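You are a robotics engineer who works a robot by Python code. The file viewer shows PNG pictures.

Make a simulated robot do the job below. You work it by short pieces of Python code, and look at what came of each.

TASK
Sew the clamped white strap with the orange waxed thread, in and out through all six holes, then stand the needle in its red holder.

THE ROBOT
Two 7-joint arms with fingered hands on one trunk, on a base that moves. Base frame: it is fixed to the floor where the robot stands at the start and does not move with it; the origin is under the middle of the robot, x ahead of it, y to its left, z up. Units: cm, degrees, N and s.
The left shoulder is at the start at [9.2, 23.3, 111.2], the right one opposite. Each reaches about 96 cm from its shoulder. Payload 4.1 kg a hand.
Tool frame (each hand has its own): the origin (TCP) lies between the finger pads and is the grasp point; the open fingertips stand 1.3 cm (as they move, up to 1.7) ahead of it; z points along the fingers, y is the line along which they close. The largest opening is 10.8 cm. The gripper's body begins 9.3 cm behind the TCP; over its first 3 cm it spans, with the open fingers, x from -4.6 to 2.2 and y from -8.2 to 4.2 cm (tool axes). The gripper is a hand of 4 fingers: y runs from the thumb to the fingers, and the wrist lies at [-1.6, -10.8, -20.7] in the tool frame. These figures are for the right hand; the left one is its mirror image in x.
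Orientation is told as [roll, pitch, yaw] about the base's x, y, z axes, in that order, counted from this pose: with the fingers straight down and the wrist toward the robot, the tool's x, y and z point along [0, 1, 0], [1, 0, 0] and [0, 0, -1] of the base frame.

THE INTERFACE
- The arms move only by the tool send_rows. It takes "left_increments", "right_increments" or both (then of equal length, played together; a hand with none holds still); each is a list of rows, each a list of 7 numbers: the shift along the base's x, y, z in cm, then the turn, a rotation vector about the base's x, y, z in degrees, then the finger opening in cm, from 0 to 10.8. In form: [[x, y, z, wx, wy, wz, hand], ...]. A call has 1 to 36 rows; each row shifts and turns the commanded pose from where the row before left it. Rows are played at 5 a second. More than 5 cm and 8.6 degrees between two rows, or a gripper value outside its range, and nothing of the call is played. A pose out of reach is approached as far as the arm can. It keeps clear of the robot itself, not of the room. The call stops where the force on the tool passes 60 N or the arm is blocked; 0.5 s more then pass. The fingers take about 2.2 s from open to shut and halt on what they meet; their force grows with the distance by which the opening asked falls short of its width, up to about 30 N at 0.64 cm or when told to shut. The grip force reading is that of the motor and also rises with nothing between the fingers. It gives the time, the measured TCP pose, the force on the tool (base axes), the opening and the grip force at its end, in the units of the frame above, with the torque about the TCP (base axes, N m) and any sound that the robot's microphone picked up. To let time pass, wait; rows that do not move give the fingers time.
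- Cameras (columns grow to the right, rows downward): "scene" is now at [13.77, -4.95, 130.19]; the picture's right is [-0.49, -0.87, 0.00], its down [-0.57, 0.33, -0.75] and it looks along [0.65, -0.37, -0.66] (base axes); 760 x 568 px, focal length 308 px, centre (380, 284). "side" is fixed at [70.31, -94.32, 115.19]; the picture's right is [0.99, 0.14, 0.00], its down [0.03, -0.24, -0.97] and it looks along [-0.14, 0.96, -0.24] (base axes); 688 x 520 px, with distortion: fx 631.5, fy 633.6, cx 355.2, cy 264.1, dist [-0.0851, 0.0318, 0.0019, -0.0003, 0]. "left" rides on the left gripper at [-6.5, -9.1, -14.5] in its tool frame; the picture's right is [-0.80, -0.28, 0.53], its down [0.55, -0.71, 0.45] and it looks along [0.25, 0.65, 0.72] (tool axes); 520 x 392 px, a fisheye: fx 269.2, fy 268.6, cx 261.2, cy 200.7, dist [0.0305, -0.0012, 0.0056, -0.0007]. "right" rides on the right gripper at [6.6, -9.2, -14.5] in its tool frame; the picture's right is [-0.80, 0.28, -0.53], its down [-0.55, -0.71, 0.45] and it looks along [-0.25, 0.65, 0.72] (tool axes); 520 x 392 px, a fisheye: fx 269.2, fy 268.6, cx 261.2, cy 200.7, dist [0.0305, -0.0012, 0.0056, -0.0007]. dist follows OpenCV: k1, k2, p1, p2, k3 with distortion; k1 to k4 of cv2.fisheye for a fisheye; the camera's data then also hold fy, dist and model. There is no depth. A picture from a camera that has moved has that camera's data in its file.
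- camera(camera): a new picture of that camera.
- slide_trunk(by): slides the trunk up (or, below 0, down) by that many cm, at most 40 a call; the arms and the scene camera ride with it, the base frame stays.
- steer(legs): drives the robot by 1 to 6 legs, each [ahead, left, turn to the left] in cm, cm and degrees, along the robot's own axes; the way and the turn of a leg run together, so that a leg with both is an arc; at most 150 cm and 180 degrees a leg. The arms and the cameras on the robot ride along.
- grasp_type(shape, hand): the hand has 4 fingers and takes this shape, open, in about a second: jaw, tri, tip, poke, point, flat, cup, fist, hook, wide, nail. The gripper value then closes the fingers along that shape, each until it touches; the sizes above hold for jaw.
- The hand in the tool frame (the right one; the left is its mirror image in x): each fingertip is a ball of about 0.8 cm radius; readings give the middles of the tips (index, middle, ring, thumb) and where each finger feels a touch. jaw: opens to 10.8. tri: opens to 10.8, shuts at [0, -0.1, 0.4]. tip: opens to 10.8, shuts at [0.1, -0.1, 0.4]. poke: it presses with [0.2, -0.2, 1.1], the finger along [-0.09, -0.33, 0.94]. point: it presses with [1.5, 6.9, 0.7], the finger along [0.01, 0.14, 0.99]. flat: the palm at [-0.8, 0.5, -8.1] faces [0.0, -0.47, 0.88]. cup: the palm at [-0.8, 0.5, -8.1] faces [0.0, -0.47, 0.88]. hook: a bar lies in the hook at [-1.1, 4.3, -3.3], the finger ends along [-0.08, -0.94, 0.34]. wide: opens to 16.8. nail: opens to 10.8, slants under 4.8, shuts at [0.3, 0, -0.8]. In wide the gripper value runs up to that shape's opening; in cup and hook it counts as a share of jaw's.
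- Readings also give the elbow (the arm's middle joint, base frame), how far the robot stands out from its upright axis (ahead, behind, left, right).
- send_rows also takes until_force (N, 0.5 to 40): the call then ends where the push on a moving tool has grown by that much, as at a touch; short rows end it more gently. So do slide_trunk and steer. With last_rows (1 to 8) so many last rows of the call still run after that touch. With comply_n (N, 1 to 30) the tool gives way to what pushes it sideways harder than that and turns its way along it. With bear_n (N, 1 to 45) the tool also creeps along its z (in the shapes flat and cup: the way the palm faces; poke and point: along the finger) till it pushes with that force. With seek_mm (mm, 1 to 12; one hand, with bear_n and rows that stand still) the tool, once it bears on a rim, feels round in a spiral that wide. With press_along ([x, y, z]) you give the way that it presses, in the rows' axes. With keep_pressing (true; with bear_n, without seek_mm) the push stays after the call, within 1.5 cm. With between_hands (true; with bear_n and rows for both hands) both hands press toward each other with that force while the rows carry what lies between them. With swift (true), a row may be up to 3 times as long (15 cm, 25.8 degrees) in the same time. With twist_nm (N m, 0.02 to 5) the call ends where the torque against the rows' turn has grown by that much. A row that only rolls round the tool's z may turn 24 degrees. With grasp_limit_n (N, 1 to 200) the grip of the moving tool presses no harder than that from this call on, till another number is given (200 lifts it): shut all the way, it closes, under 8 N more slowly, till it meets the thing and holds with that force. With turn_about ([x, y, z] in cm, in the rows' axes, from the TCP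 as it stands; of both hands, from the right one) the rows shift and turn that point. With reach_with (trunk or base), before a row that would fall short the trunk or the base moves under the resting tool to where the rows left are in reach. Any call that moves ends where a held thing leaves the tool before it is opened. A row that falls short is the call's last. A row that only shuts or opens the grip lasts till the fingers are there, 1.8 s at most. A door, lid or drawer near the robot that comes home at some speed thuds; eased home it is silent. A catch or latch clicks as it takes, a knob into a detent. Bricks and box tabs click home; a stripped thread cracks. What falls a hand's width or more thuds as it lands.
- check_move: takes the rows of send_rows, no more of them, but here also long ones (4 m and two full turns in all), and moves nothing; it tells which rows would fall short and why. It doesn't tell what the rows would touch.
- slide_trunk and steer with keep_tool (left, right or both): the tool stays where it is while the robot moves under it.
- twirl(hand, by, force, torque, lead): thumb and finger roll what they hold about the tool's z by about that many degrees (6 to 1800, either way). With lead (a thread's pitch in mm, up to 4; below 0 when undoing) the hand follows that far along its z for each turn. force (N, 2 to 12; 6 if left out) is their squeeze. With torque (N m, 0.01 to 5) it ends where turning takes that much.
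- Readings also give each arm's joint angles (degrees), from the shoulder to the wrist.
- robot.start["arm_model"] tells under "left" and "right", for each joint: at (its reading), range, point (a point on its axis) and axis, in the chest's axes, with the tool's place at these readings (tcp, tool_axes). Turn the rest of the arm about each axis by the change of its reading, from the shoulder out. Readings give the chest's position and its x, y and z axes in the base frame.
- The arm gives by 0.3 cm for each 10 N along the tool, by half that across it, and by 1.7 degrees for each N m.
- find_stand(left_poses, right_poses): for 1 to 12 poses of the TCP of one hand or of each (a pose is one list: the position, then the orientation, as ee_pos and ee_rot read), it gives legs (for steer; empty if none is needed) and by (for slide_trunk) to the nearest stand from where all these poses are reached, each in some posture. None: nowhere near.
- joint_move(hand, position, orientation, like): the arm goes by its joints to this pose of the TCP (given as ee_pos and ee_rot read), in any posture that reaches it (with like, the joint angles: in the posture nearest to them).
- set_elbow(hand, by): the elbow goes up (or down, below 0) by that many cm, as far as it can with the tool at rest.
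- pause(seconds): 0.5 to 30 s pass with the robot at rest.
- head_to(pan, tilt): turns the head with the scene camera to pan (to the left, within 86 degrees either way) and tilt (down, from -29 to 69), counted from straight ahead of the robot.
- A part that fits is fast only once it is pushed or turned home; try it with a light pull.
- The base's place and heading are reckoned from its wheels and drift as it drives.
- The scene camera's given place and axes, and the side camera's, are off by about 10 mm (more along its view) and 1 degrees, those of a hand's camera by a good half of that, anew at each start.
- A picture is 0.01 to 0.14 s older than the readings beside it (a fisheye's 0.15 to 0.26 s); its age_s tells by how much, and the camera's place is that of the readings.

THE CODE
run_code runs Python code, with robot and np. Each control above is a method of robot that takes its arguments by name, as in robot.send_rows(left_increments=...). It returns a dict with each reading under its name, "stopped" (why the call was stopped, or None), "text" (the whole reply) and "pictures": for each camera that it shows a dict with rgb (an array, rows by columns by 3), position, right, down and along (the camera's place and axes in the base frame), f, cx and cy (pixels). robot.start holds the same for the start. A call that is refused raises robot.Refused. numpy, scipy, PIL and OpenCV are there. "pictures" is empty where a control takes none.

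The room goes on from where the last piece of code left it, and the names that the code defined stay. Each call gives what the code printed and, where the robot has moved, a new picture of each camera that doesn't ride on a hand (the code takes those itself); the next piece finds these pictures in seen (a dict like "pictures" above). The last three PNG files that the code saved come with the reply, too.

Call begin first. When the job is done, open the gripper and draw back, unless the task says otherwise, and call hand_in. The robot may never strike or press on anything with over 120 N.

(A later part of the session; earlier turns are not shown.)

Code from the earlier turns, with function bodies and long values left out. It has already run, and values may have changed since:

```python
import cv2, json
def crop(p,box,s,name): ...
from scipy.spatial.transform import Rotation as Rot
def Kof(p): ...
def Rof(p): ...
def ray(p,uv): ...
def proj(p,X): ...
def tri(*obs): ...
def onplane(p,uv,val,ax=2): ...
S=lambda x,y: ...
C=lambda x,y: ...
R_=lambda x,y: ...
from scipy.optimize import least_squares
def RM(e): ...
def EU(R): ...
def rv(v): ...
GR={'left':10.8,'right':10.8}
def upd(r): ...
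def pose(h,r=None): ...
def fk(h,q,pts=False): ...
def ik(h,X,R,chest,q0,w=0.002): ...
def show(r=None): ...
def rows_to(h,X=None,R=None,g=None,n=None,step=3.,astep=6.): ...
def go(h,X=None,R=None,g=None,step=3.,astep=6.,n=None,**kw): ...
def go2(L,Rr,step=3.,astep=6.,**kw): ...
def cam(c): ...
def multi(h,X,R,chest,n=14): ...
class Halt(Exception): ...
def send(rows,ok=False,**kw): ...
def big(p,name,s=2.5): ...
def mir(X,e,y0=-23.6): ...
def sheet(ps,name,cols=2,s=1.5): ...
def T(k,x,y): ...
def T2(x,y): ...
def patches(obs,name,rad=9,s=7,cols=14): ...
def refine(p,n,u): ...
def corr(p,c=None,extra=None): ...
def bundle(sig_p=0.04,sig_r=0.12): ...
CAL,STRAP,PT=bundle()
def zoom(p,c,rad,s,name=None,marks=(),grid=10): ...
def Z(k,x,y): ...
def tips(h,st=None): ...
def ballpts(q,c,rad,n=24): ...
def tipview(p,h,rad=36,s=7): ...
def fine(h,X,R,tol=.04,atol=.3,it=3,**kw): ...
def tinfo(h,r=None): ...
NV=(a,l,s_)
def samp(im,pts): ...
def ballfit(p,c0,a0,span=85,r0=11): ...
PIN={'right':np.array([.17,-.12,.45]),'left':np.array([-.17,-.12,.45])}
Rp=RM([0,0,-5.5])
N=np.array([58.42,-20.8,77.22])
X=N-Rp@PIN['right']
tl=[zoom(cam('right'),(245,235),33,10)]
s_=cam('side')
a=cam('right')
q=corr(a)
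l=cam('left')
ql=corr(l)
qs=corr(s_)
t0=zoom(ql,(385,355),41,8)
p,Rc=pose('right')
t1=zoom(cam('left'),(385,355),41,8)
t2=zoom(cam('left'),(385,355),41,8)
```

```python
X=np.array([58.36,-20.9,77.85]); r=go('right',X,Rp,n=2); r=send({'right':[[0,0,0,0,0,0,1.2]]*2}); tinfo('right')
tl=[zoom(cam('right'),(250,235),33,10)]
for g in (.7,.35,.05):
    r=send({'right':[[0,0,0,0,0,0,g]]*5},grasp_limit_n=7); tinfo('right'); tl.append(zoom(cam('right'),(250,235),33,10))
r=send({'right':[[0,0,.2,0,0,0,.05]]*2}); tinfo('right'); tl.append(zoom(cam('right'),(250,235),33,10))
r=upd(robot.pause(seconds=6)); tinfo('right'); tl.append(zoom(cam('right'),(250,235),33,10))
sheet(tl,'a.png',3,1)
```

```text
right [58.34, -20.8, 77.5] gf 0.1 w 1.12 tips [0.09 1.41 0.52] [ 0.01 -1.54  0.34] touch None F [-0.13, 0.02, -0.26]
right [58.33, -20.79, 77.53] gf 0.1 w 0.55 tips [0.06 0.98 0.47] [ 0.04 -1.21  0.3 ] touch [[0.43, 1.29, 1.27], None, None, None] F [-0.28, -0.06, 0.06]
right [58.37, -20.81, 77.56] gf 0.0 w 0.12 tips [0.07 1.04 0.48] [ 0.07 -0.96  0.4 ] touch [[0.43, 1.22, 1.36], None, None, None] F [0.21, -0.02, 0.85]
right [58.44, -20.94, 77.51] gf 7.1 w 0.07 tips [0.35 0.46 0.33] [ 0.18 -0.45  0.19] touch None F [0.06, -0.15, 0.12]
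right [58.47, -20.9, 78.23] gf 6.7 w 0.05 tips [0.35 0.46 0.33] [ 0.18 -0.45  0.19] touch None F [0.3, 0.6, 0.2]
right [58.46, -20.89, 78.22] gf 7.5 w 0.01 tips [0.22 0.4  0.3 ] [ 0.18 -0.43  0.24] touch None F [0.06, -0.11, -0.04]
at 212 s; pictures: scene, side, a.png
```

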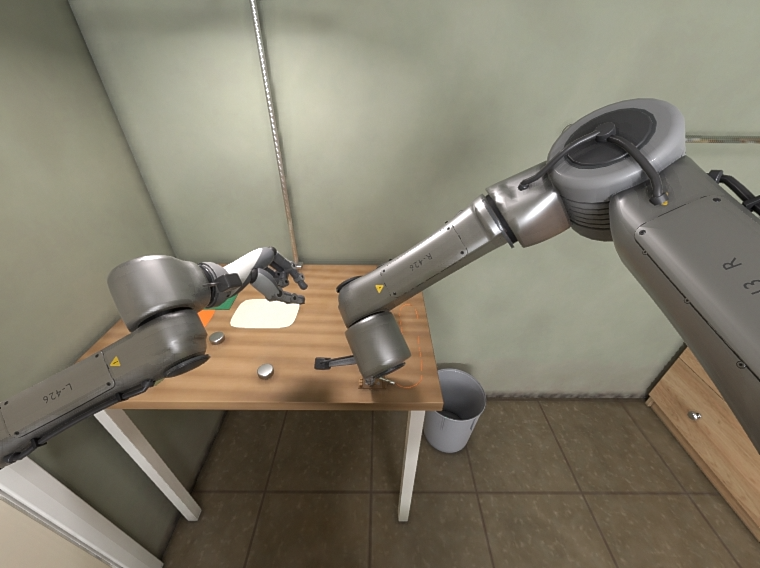

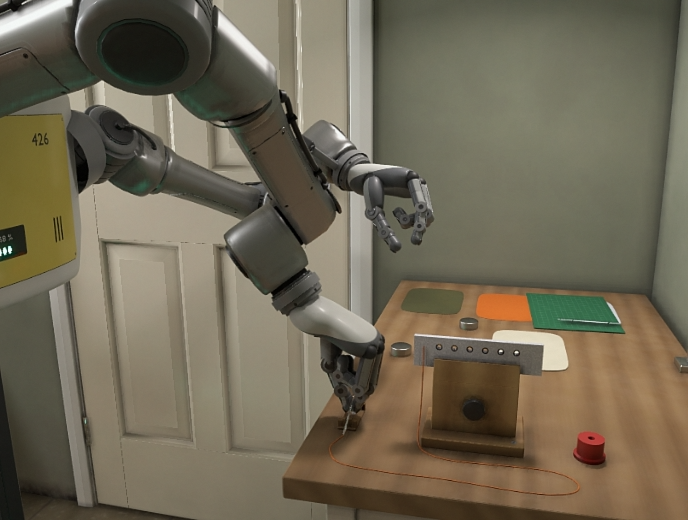

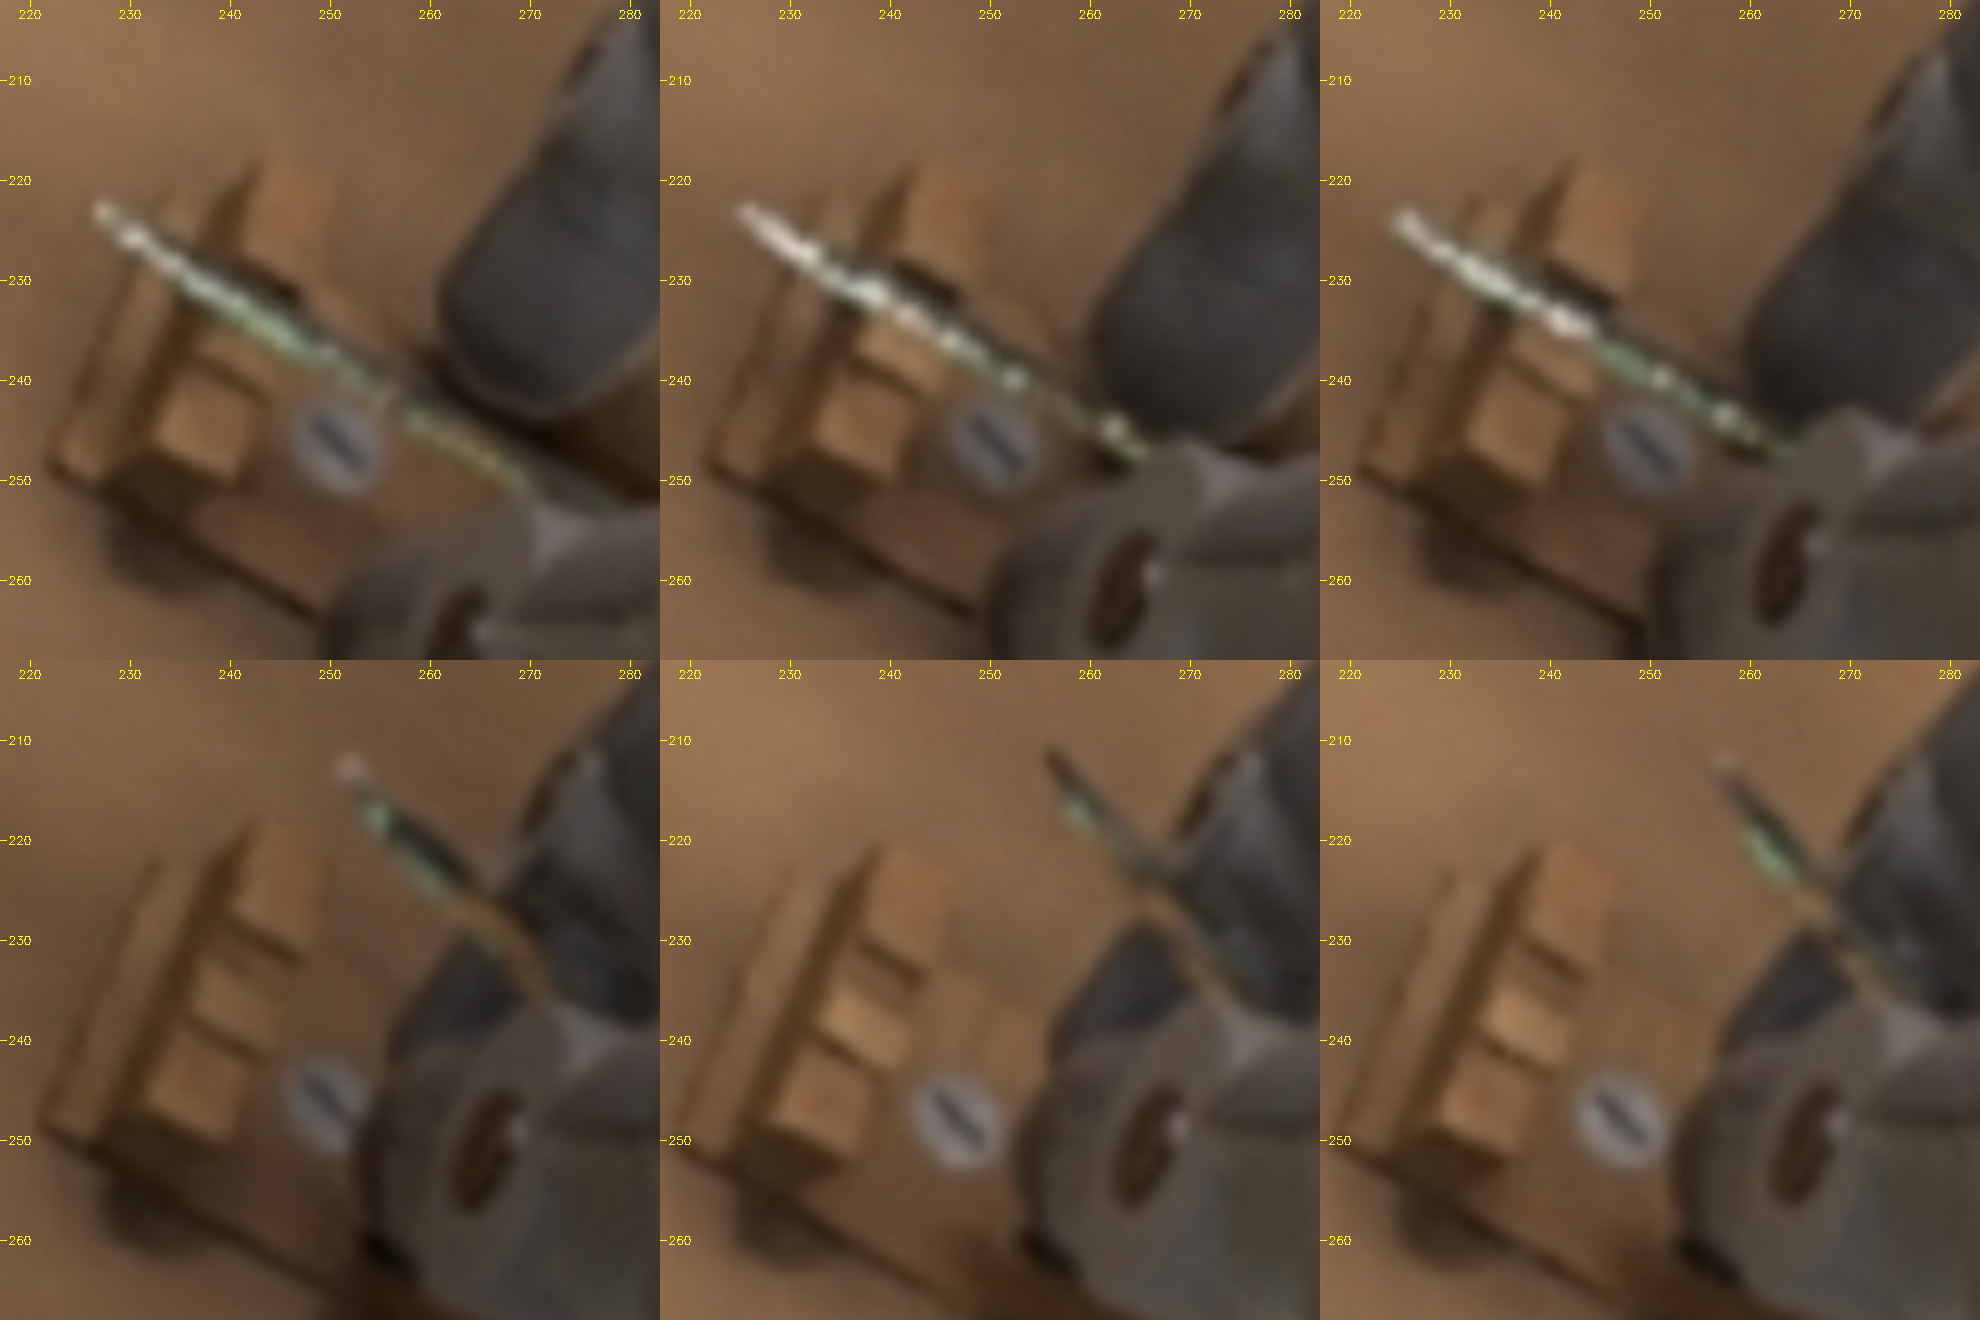

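```python
r=send({'right':[[0,0.2,-.25,0,0,0,.05]]*2})
for g in (.4,.8,1.2): r=send({'right':[[0,0,0,0,0,0,g]]*2})
t0=zoom(cam('right'),(250,235),33,10)
r=send({'right':[[0,-.1,.8,0,0,0,1.2]]*4})
p0,Rc=pose('right'); acc=np.zeros(3); log=[]
for d in ([.2,0,0],[.2,0,0],[.1,0,0],[.1,0,0],[-.1,0,0],[-.1,0,0],[-.4,0,0],[0,.2,0],[0,.1,0],[0,-.1,0],[0,-.2,0],[0,0,.2],[0,0,.1],[0,0,-.1],[0,0,-.2],[0,0,0]):
    r=send({'right':[d+[0,0,0,1.2]]+[[0,0,0,0,0,0,1.2]]}); acc+=d; p,R_=pose('right')
    a=cam('right'); q=corr(a); uu=refine(a,'cL',proj(q,PT['cL'])[0]); 
    print(d,'err',p-p0-acc,r['right_ee_rot'],'screw px off',uu-proj(q,PT['cL'])[0],uu)
sheet([t0,zoom(a,(225,245),55,6)],'a.png',2,1)
```

```text
[0.2, 0, 0] err [-0.03  0.13 -0.17] [0.0, 0.0, -5.6] screw px off [-1.07 -2.36] [229.11 259.65]
[0.2, 0, 0] err [-0.04  0.16 -0.08] [0.0, 0.0, -5.6] screw px off [ 1.82 -2.33] [230.02 262.15]
[0.1, 0, 0] err [-0.08  0.11  0.04] [0.0, 0.0, -5.6] screw px off [ 1.38 -2.71] [228.94 263.58]
[0.1, 0, 0] err [-0.05 -0.02  0.04] [0.0, 0.0, -5.5] screw px off [-0.19 -3.01] [228.36 264.29]
[-0.1, 0, 0] err [-0.02  0.13 -0.09] [0.0, 0.0, -5.6] screw px off [ 1.43 -1.01] [228.26 263.67]
[-0.1, 0, 0] err [-0.06  0.01 -0.15] [0.0, 0.0, -5.6] screw px off [-0.38 -1.15] [228.5  263.86]
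[-0.4, 0, 0] err [ 0.    0.05 -0.11] [0.0, 0.0, -5.5] screw px off [ 1.29 -1.6 ] [230.51 257.87]
[0, 0.2, 0] err [-0.07  0.04 -0.09] [0.0, 0.0, -5.6] screw px off [-1.51 -1.68] [231.01 259.23]
[0, 0.1, 0] err [ 0.01  0.06 -0.12] [0.0, 0.0, -5.6] screw px off [0.49 0.56] [233.45 259.48]
[0, -0.1, 0] err [0.04 0.05 0.02] [0.0, 0.0, -5.6] screw px off [ 2.22 -2.42] [233.66 259.54]
[0, -0.2, 0] err [ 0.11  0.14 -0.05] [0.0, 0.0, -5.6] screw px off [1.84 0.67] [231.95 258.93]
[0, 0, 0.2] err [-0.12  0.16  0.01] [0.0, 0.0, -5.6] screw px off [0.77 0.68] [229.5  259.48]
[0, 0, 0.1] err [ 0.02  0.08 -0.1 ] [0.0, 0.0, -5.6] screw px off [ 2.21 -0.79] [229.74 258.3 ]
[0, 0, -0.1] err [0.   0.14 0.02] [0.0, 0.0, -5.6] screw px off [-0.64 -2.12] [228.7  258.38]
[0, 0, -0.2] err [-0.08  0.11  0.02] [0.0, 0.0, -5.6] screw px off [-0.04 -2.46] [229.93 257.18]
[0, 0, 0] err [-0.08  0.11  0.02] [0.0, 0.0, -5.6] screw px off [ 0.88 -1.5 ] [230.9  258.19]
at 225 s; pictures: scene, side, a.png
```

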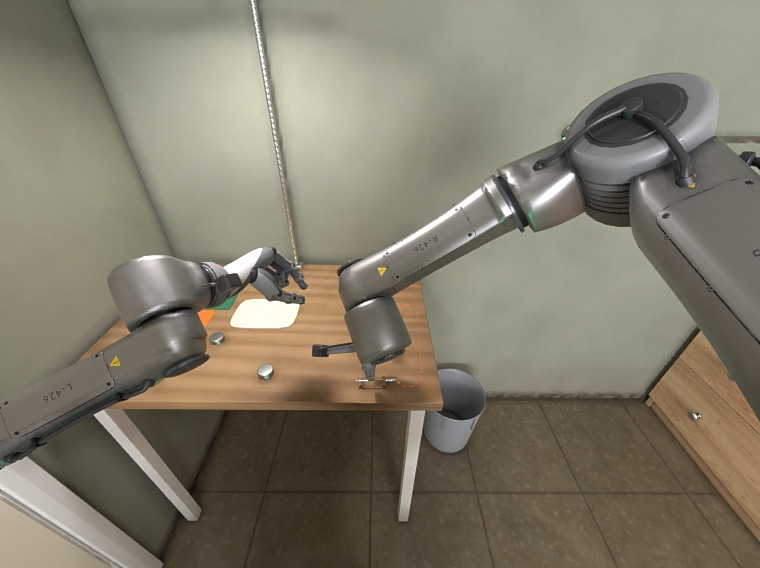

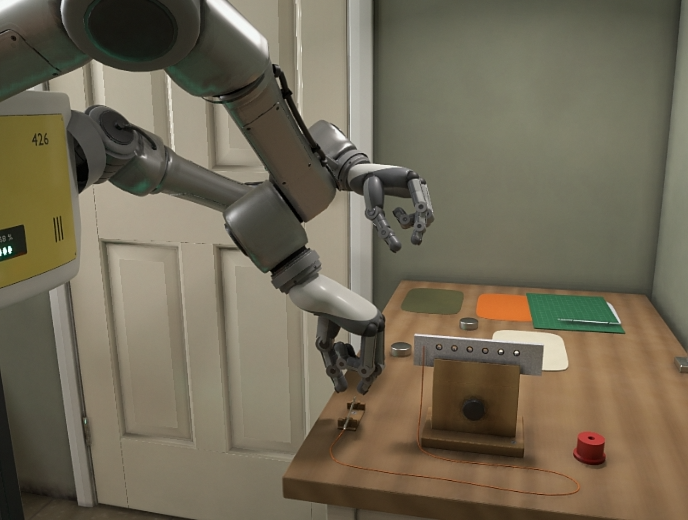

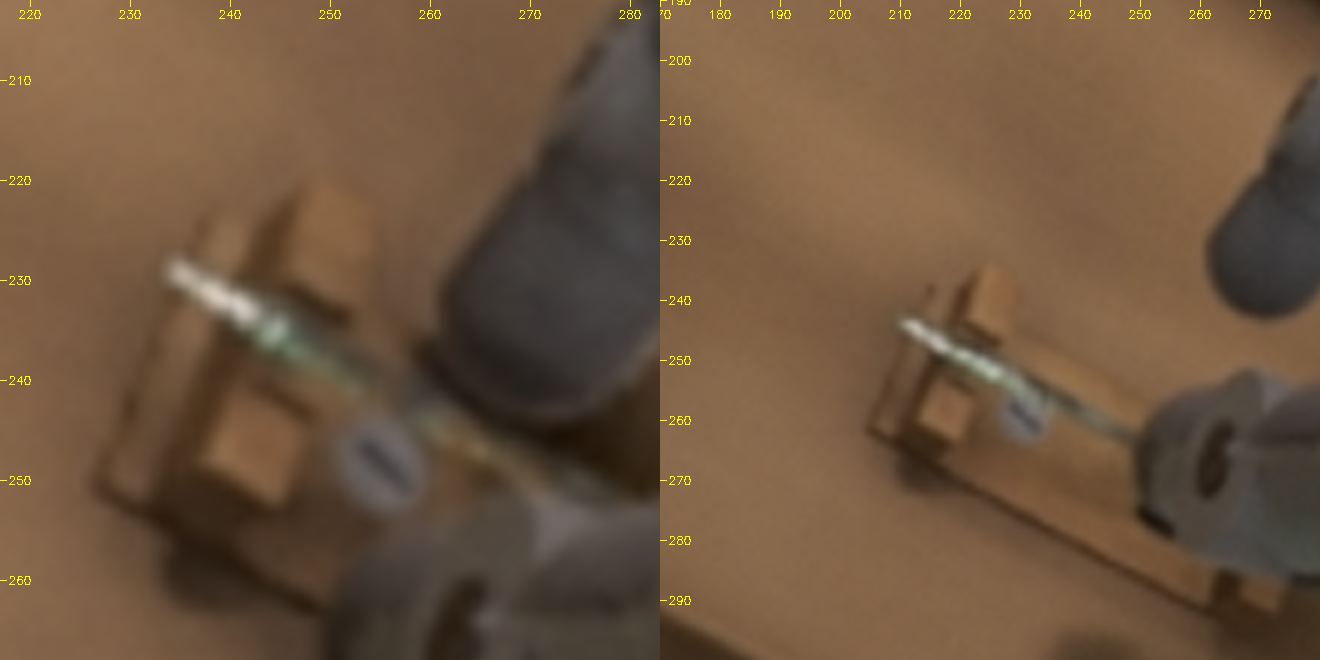

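```python
def shift(a,b,c,rad=22):
    A=cv2.GaussianBlur(a['rgb'].astype(np.float32).mean(2),(0,0),.8);B=cv2.GaussianBlur(b['rgb'].astype(np.float32).mean(2),(0,0),.8)
    g=np.arange(-rad,rad+1); X,Y=np.meshgrid(g+c[0],g+c[1]); X=X.astype(np.float32);Y=Y.astype(np.float32)
    ta=cv2.remap(A,X,Y,cv2.INTER_CUBIC); ta=(ta-ta.mean())/ta.std()
    from scipy.ndimage import map_coordinates as mc
    def f(d):
        t=mc(B,[Y+d[1],X+d[0]],order=1); return ((t-t.mean())/t.std()-ta).ravel()
    return least_squares(f,[0.01,0.01],diff_step=None,x_scale=1).x
a0=cam('right'); q0=corr(a0); p0,Rc=pose('right'); W_=PT['sFL']; c=proj(q0,W_)[0]; print(c); acc=np.zeros(3)
for d in ([0,.1,0],[0,.1,0],[0,-.1,0],[0,-.1,0],[0,-.1,0],[.1,.1,0],[-.1,0,0],[-.1,0,0],[.1,0,.1],[0,0,-.1],[0,0,-.1],[0,0,.1]):
    r=send({'right':[d+[0,0,0,1.2]]+[[0,0,0,0,0,0,1.2]]}); acc+=d; p,R_=pose('right'); a=cam('right')
    print(d,'seen',shift(a0,a,c,14),'cmd',proj(q0,W_-acc)[0]-c,'read',proj(corr(a),W_)[0]-c)
```

```text
[265.94 159.08]
[0, 0.1, 0] seen [-0.06  0.03] cmd [0.84 0.52] read [1.21 0.31]
[0, 0.1, 0] seen [0.66 0.58] cmd [1.68 1.04] read [1.33 0.69]
[0, -0.1, 0] seen [1.25 1.08] cmd [0.84 0.52] read [0.2 1. ]
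[0, -0.1, 0] seen [0.36 0.64] cmd [0. 0.] read [-1.01  0.41]
[0, -0.1, 0] seen [-0.32 -0.68] cmd [-0.84 -0.52] read [-1.04 -0.17]
[0.1, 0.1, 0] seen [-1.15 -0.08] cmd [-0.2   0.67] read [-0.73  0.96]
[-0.1, 0, 0] seen [-0.97 -0.06] cmd [0. 0.] read [-0.88 -1.15]
[-0.1, 0, 0] seen [-0.81 -0.64] cmd [ 0.2  -0.67] read [-0.13 -0.62]
[0.1, 0, 0.1] seen [-0.2  -0.15] cmd [-0.55  0.56] read [0.66 0.69]
[0, 0, -0.1] seen [-0.59  0.02] cmd [0. 0.] read [-0.6  0.2]
[0, 0, -0.1] seen [-0.19 -0.69] cmd [ 0.55 -0.56] read [-0.8   0.95]
[0, 0, 0.1] seen [-0.09 -0.81] cmd [0. 0.] read [-0.77  0.88]
at 231 s; pictures: scene, side
```

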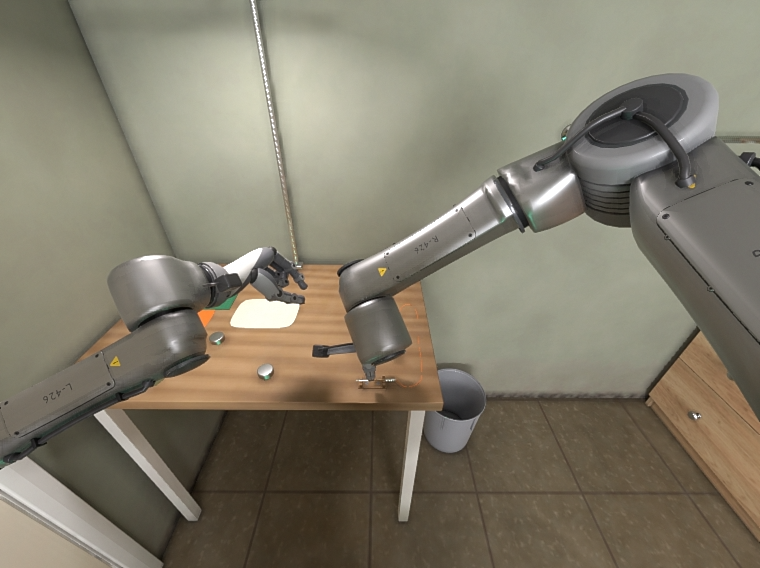

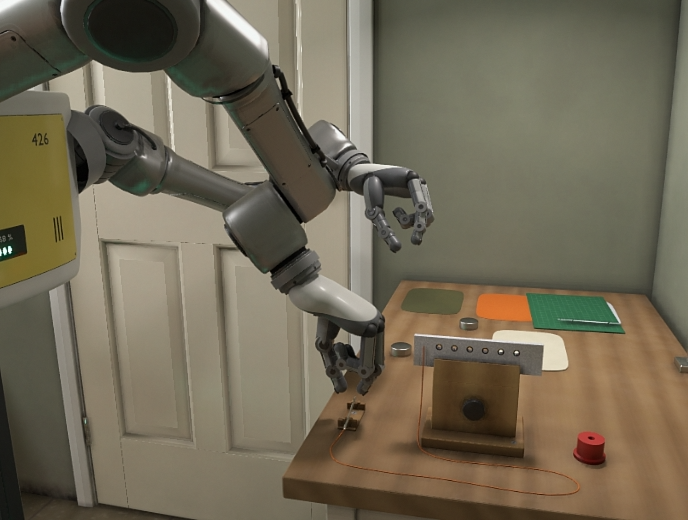

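```python
CMD={h:list(pose(h)) for h in('left','right')}
def resync(h): CMD[h]=list(pose(h))
def send(rows,ok=False,learn=.25,**kw):
    n=len(next(iter(rows.values())))
    for i in range(0,n,36):
        part={h:v[i:i+36] for h,v in rows.items()}
        r=upd(robot.send_rows(**{h+'_increments':v for h,v in part.items()},**kw))
        for h,v in part.items():
            GR[h]=v[-1][6]
            for w in v: CMD[h][0]=CMD[h][0]+np.array(w[:3]); CMD[h][1]=rv(w[3:6])@CMD[h][1]
            p,R=pose(h); dp=p-CMD[h][0]; dr=Rot.from_matrix(R@CMD[h][1].T).as_rotvec(degrees=True)
            if r['stopped'] or 'bear_n' in kw or 'comply_n' in kw: resync(h)
            elif np.linalg.norm(dp)>1 or np.linalg.norm(dr)>3:
                print('OFF TARGET',h,dp,dr,[x for x in r['text'].split('\n') if 'short' in x or 'reach' in x]); resync(h)
                if not ok: show(); raise Halt()
            elif np.abs(np.array(v)[:,:6]).sum()>0 and np.abs(np.array(v)[-1,:6]).sum()==0:
                CMD[h][0]=CMD[h][0]+learn*dp; CMD[h][1]=rv(learn*dr)@CMD[h][1]
        if r['stopped']:
            print('STOPPED:',r['stopped'])
            if not ok: show(); raise Halt()
            break
    return r
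def rows_to(h,X=None,R=None,g=None,n=None,step=3.,astep=6.,start=None):
    p,Rc=start or CMD[h]; d=np.zeros(3) if X is None else np.array(X,float)-p
    w=np.zeros(3) if R is None else Rot.from_matrix(R@Rc.T).as_rotvec(degrees=True)
    k=n or max(1,int(np.ceil(max(np.linalg.norm(d)/step,np.linalg.norm(w)/astep))))
    g=GR[h] if g is None else g
    return [list(map(float,np.r_[d/k,w/k,g])) for _ in range(k)]
def still(g,n): return [[0.,0.,0.,0.,0.,0.,float(g)] for _ in range(n)]
def go(h,X=None,R=None,g=None,step=3.,astep=6.,n=None,settle=3,**kw):
    rw=rows_to(h,X,R,g,n,step,astep); return send({h:rw+still(rw[-1][6],settle)},**kw)
def go2(L,Rr,step=3.,astep=6.,settle=3,**kw):
    n=max(len(rows_to('left',*L,step=step,astep=astep)),len(rows_to('right',*Rr,step=step,astep=astep)))
    a=rows_to('left',*L,n=n);b=rows_to('right',*Rr,n=n)
    return send({'left':a+still(a[-1][6],settle),'right':b+still(b[-1][6],settle)},**kw)
def grip(h,g,n=5,**kw): return send({h:still(g,n)},**kw)
X=np.array([58.36,-20.9,77.85])
for dz in (2.5,1.8,1.1,.5,0): r=go('right',X+[0,0,dz],Rp,step=.5); print(pose('right')[0]-X-[0,0,dz])
tl=[zoom(cam('right'),(250,235),33,10)]
for g in (.4,0):
    r=grip('right',g,6,grasp_limit_n=7); tinfo('right'); tl.append(zoom(cam('right'),(250,235),33,10))
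r=go('right',X+[0,0,.4],Rp,n=2); tinfo('right'); tl.append(zoom(cam('right'),(250,235),33,10))
r=upd(robot.pause(seconds=6)); tinfo('right'); tl.append(zoom(cam('right'),(250,235),33,10)); tl.append(zoom(cam('side'),(350,412),33,10))
sheet(tl,'a.png',3,1)
```

```text
[0.02 0.08 0.07]
[-0.04  0.11 -0.03]
[0.08 0.07 0.  ]
[-0.05 -0.16  0.06]
[0.   0.13 0.17]
right [58.36, -20.77, 78.03] gf 3.9 w 0.24 tips [0.03 0.68 0.46] [ 0.04 -0.91  0.34] touch [[0.1, 0.05, 0.4], None, None, [0.05, -0.12, 0.4]] F [0.02, -0.15, 0.0]
right [58.36, -20.77, 78.04] gf 7.6 w 0.27 tips [0.2  0.66 0.34] [ 0.12 -0.73  0.16] touch [[0.16, 0.09, 0.44], None, None, [0.23, -0.21, 0.4]] F [-0.03, 0.01, 0.44]
right [58.36, -21.05, 78.21] gf 6.7 w 0.27 tips [0.2  0.66 0.34] [ 0.12 -0.73  0.16] touch [[0.15, 0.14, 0.47], None, None, [0.2, -0.2, 0.55]] F [0.31, -0.12, 0.26]
right [58.35, -21.06, 78.21] gf 7.6 w 0.13 tips [0.2  0.66 0.34] [ 0.08 -0.76  0.35] touch [[0.16, 0.09, 0.55], None, None, [0.18, -0.14, 0.51]] F [0.05, 0.04, -0.07]
at 248 s; pictures: scene, side, a.png
```

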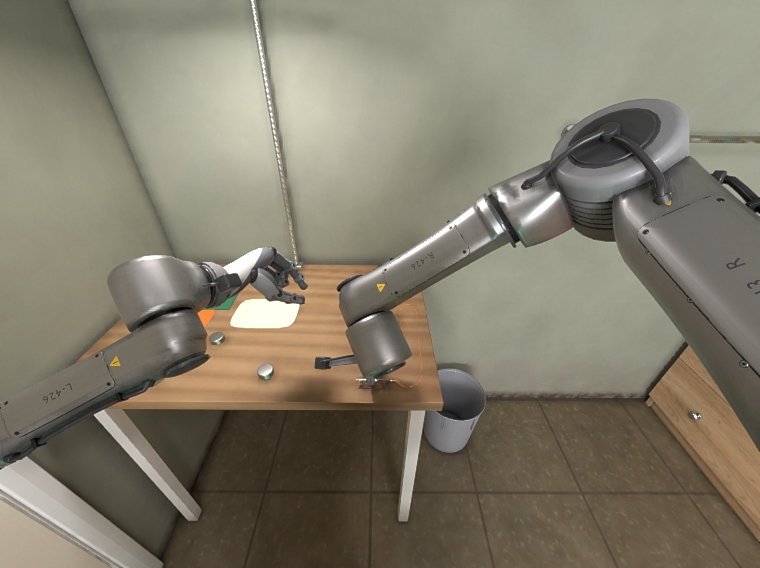

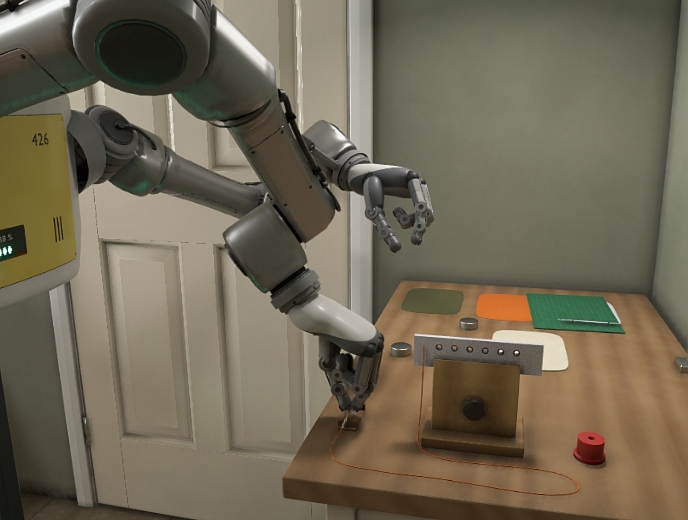

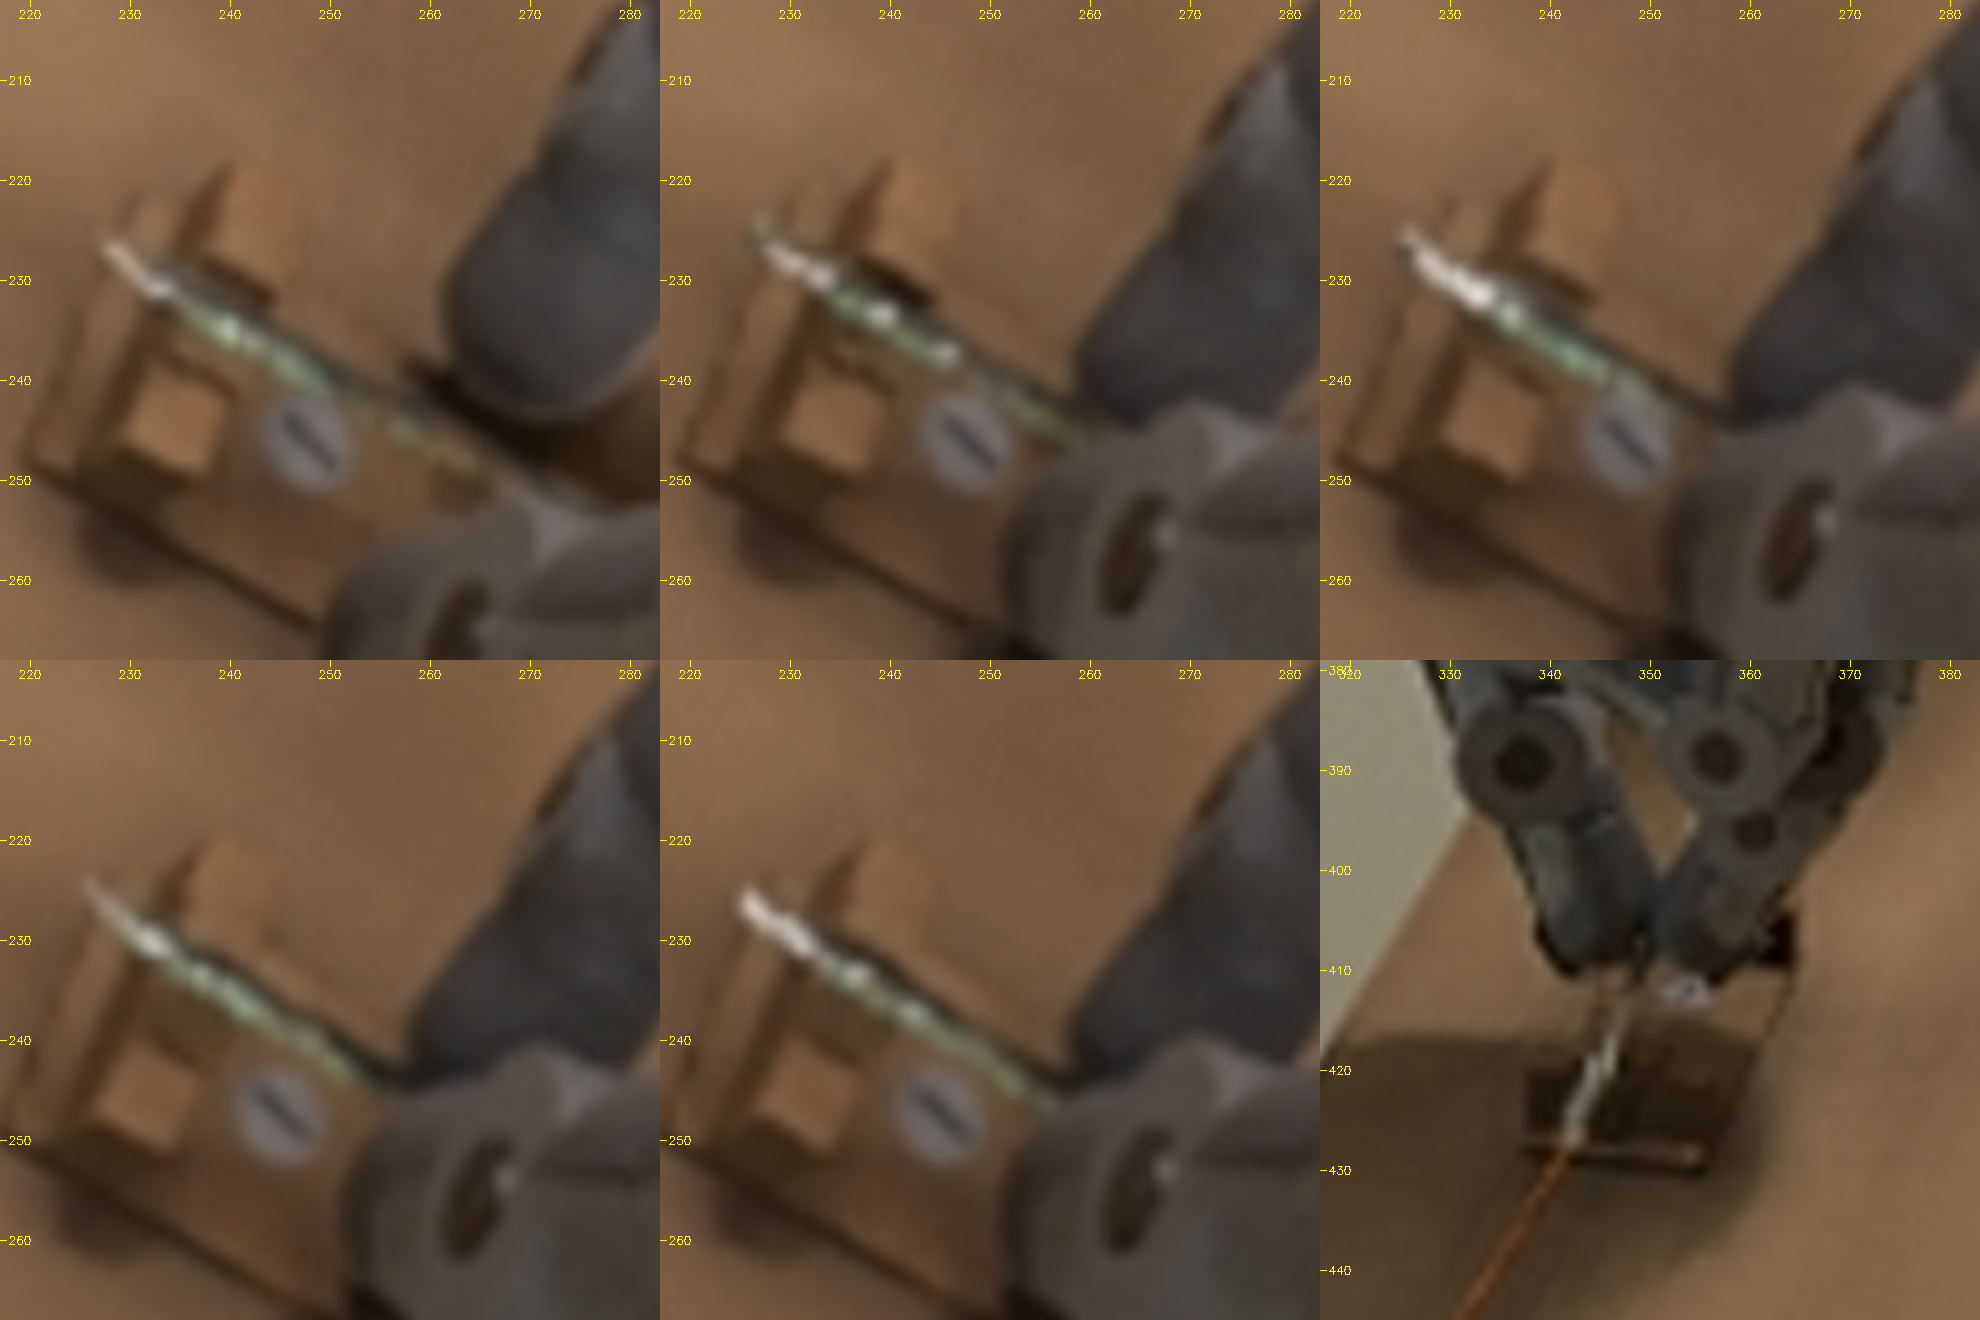

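```python
tl=[]
r=upd(robot.pause(seconds=20)); tinfo('right'); tl.append(zoom(cam('right'),(245,238),25,10))
r=grip('right',0,10,grasp_limit_n=12); tinfo('right'); 
r=upd(robot.pause(seconds=15)); tinfo('right'); tl.append(zoom(cam('right'),(245,238),25,10))
r=grip('right',0,10,grasp_limit_n=20); tinfo('right'); 
r=upd(robot.pause(seconds=10)); tinfo('right'); tl.append(zoom(cam('right'),(245,238),25,10))
sheet(tl,'a.png',3,1)
```

```text
right [58.32, -20.95, 78.3] gf 5.1 w 0.02 tips [0.12 0.27 0.32] [ 0.14 -0.54  0.27] touch [[0.2, -0.02, 0.86], None, None, [0.29, -0.12, 0.81]] F [0.05, -0.09, 1.59]
right [58.31, -20.95, 78.31] gf 5.0 w 0.02 tips [0.12 0.27 0.32] [ 0.28 -0.49  0.28] touch None F [-0.23, -0.31, 3.81]
right [58.32, -20.96, 78.29] gf 5.2 w 0.02 tips [0.12 0.27 0.32] [ 0.12 -0.62  0.21] touch None F [0.04, -0.07, 3.65]
right [58.31, -20.96, 78.29] gf 5.1 w 0.02 tips [0.12 0.27 0.32] [ 0.13 -0.59  0.36] touch None F [-0.01, -0.24, 3.52]
right [58.32, -20.96, 78.29] gf 5.0 w 0.02 tips [0.12 0.27 0.32] [ 0.13 -0.59  0.36] touch [[0.22, 0.0, 0.84], None, None, [0.29, -0.06, 0.77]] F [0.01, -0.12, 3.57]
at 297 s; pictures: scene, side, a.png
```

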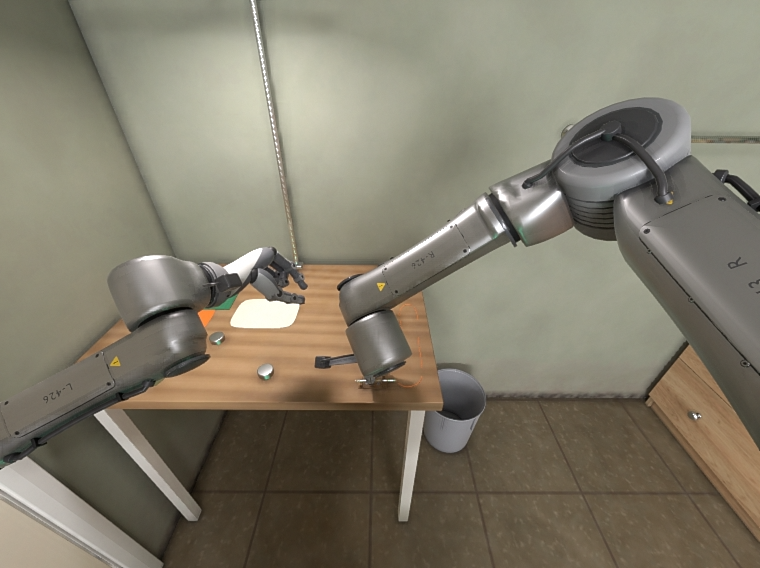

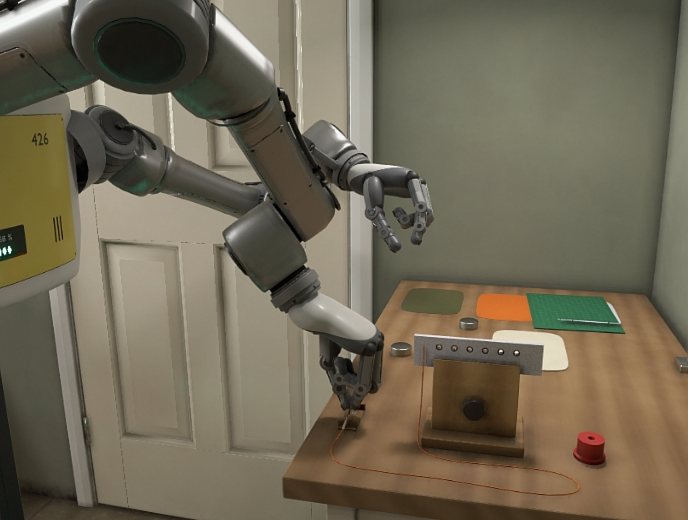

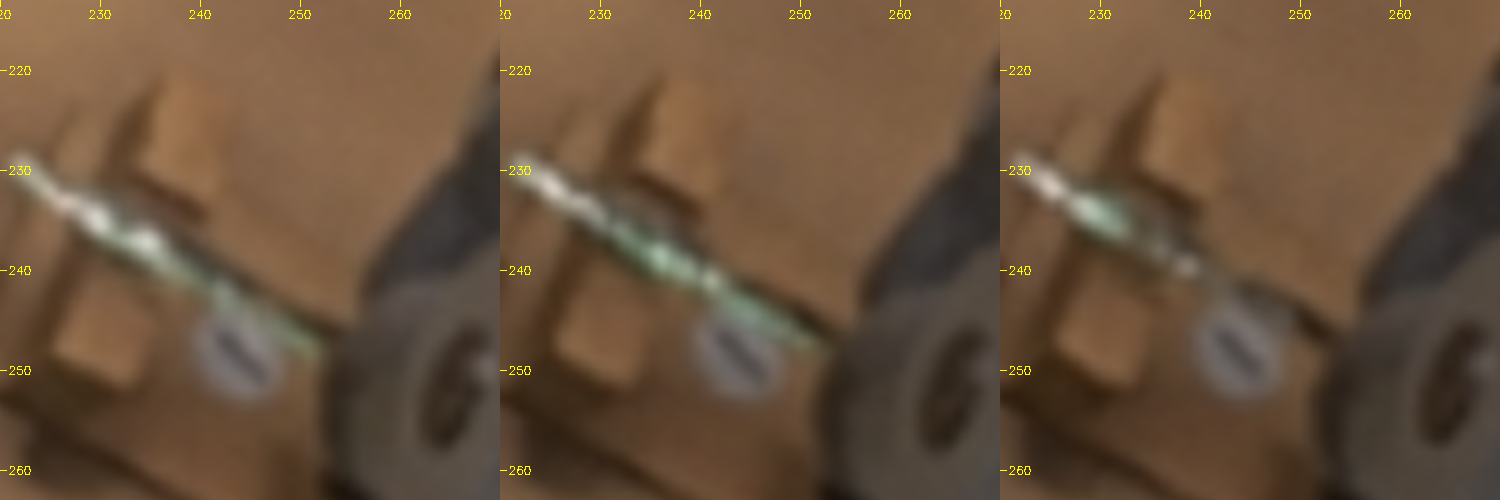

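```python
r=grip('right',.5,3); r=grip('right',1.2,3)
r=go('right',[58.4,-20.9,80.3],Rp,step=.8)
r=upd(robot.grasp_type(shape='nail',hand='right')); r=grip('right',1.2,8)
Rn=RM([0,-3,-10]); PN={'right':np.array([.3,-.03,-.38]),'left':np.array([-.3,-.03,-.38])}
X=np.array([58.3,-20.6,77.45])-Rn@PN['right']
for dz in (2.5,1.5,.7,0): r=go('right',X+[0,0,dz],Rn,step=.5); print(pose('right')[0]-X-[0,0,dz])
tl=[zoom(cam('right'),(250,235),33,10)]; t0=zoom(cam('side'),(350,412),33,10)
r=grip('right',0,8,grasp_limit_n=9); tinfo('right'); tl.append(zoom(cam('right'),(250,235),33,10))
r=go('right',X+[0,0,.5],Rn,n=2); tinfo('right'); tl.append(zoom(cam('right'),(250,235),33,10))
r=upd(robot.pause(seconds=25)); tinfo('right'); tl.append(zoom(cam('right'),(250,235),33,10)); tl+=[t0,zoom(cam('side'),(350,412),33,10)]
sheet(tl,'a.png',3,1)
```

```text
[-0.05 -0.02  0.04]
[-0.08 -0.02  0.02]
[-0.12 -0.1  -0.  ]
[ 0.1  -0.14 -0.09]
right [58.21, -20.83, 77.19] gf 5.0 w 0.0 tips [ 0.36  0.44 -0.87] [ 0.12 -0.74 -0.84] touch [[0.24, 0.0, -0.44], None, None, [0.25, -0.13, -0.34]] F [-0.16, -0.34, 1.7]
right [58.21, -20.89, 77.54] gf 4.9 w 0.0 tips [ 0.38  0.36 -0.79] [ 0.31 -0.62 -0.88] touch [[0.19, 0.05, -0.33], None, None, None] F [0.05, -0.12, 0.37]
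right [58.22, -20.9, 77.54] gf 4.7 w 0.0 tips [ 0.38  0.36 -0.79] [ 0.31 -0.62 -0.88] touch [[0.21, 0.05, -0.44], None, None, None] F [0.08, -0.01, 0.38]
at 338 s; pictures: scene, side, a.png
```

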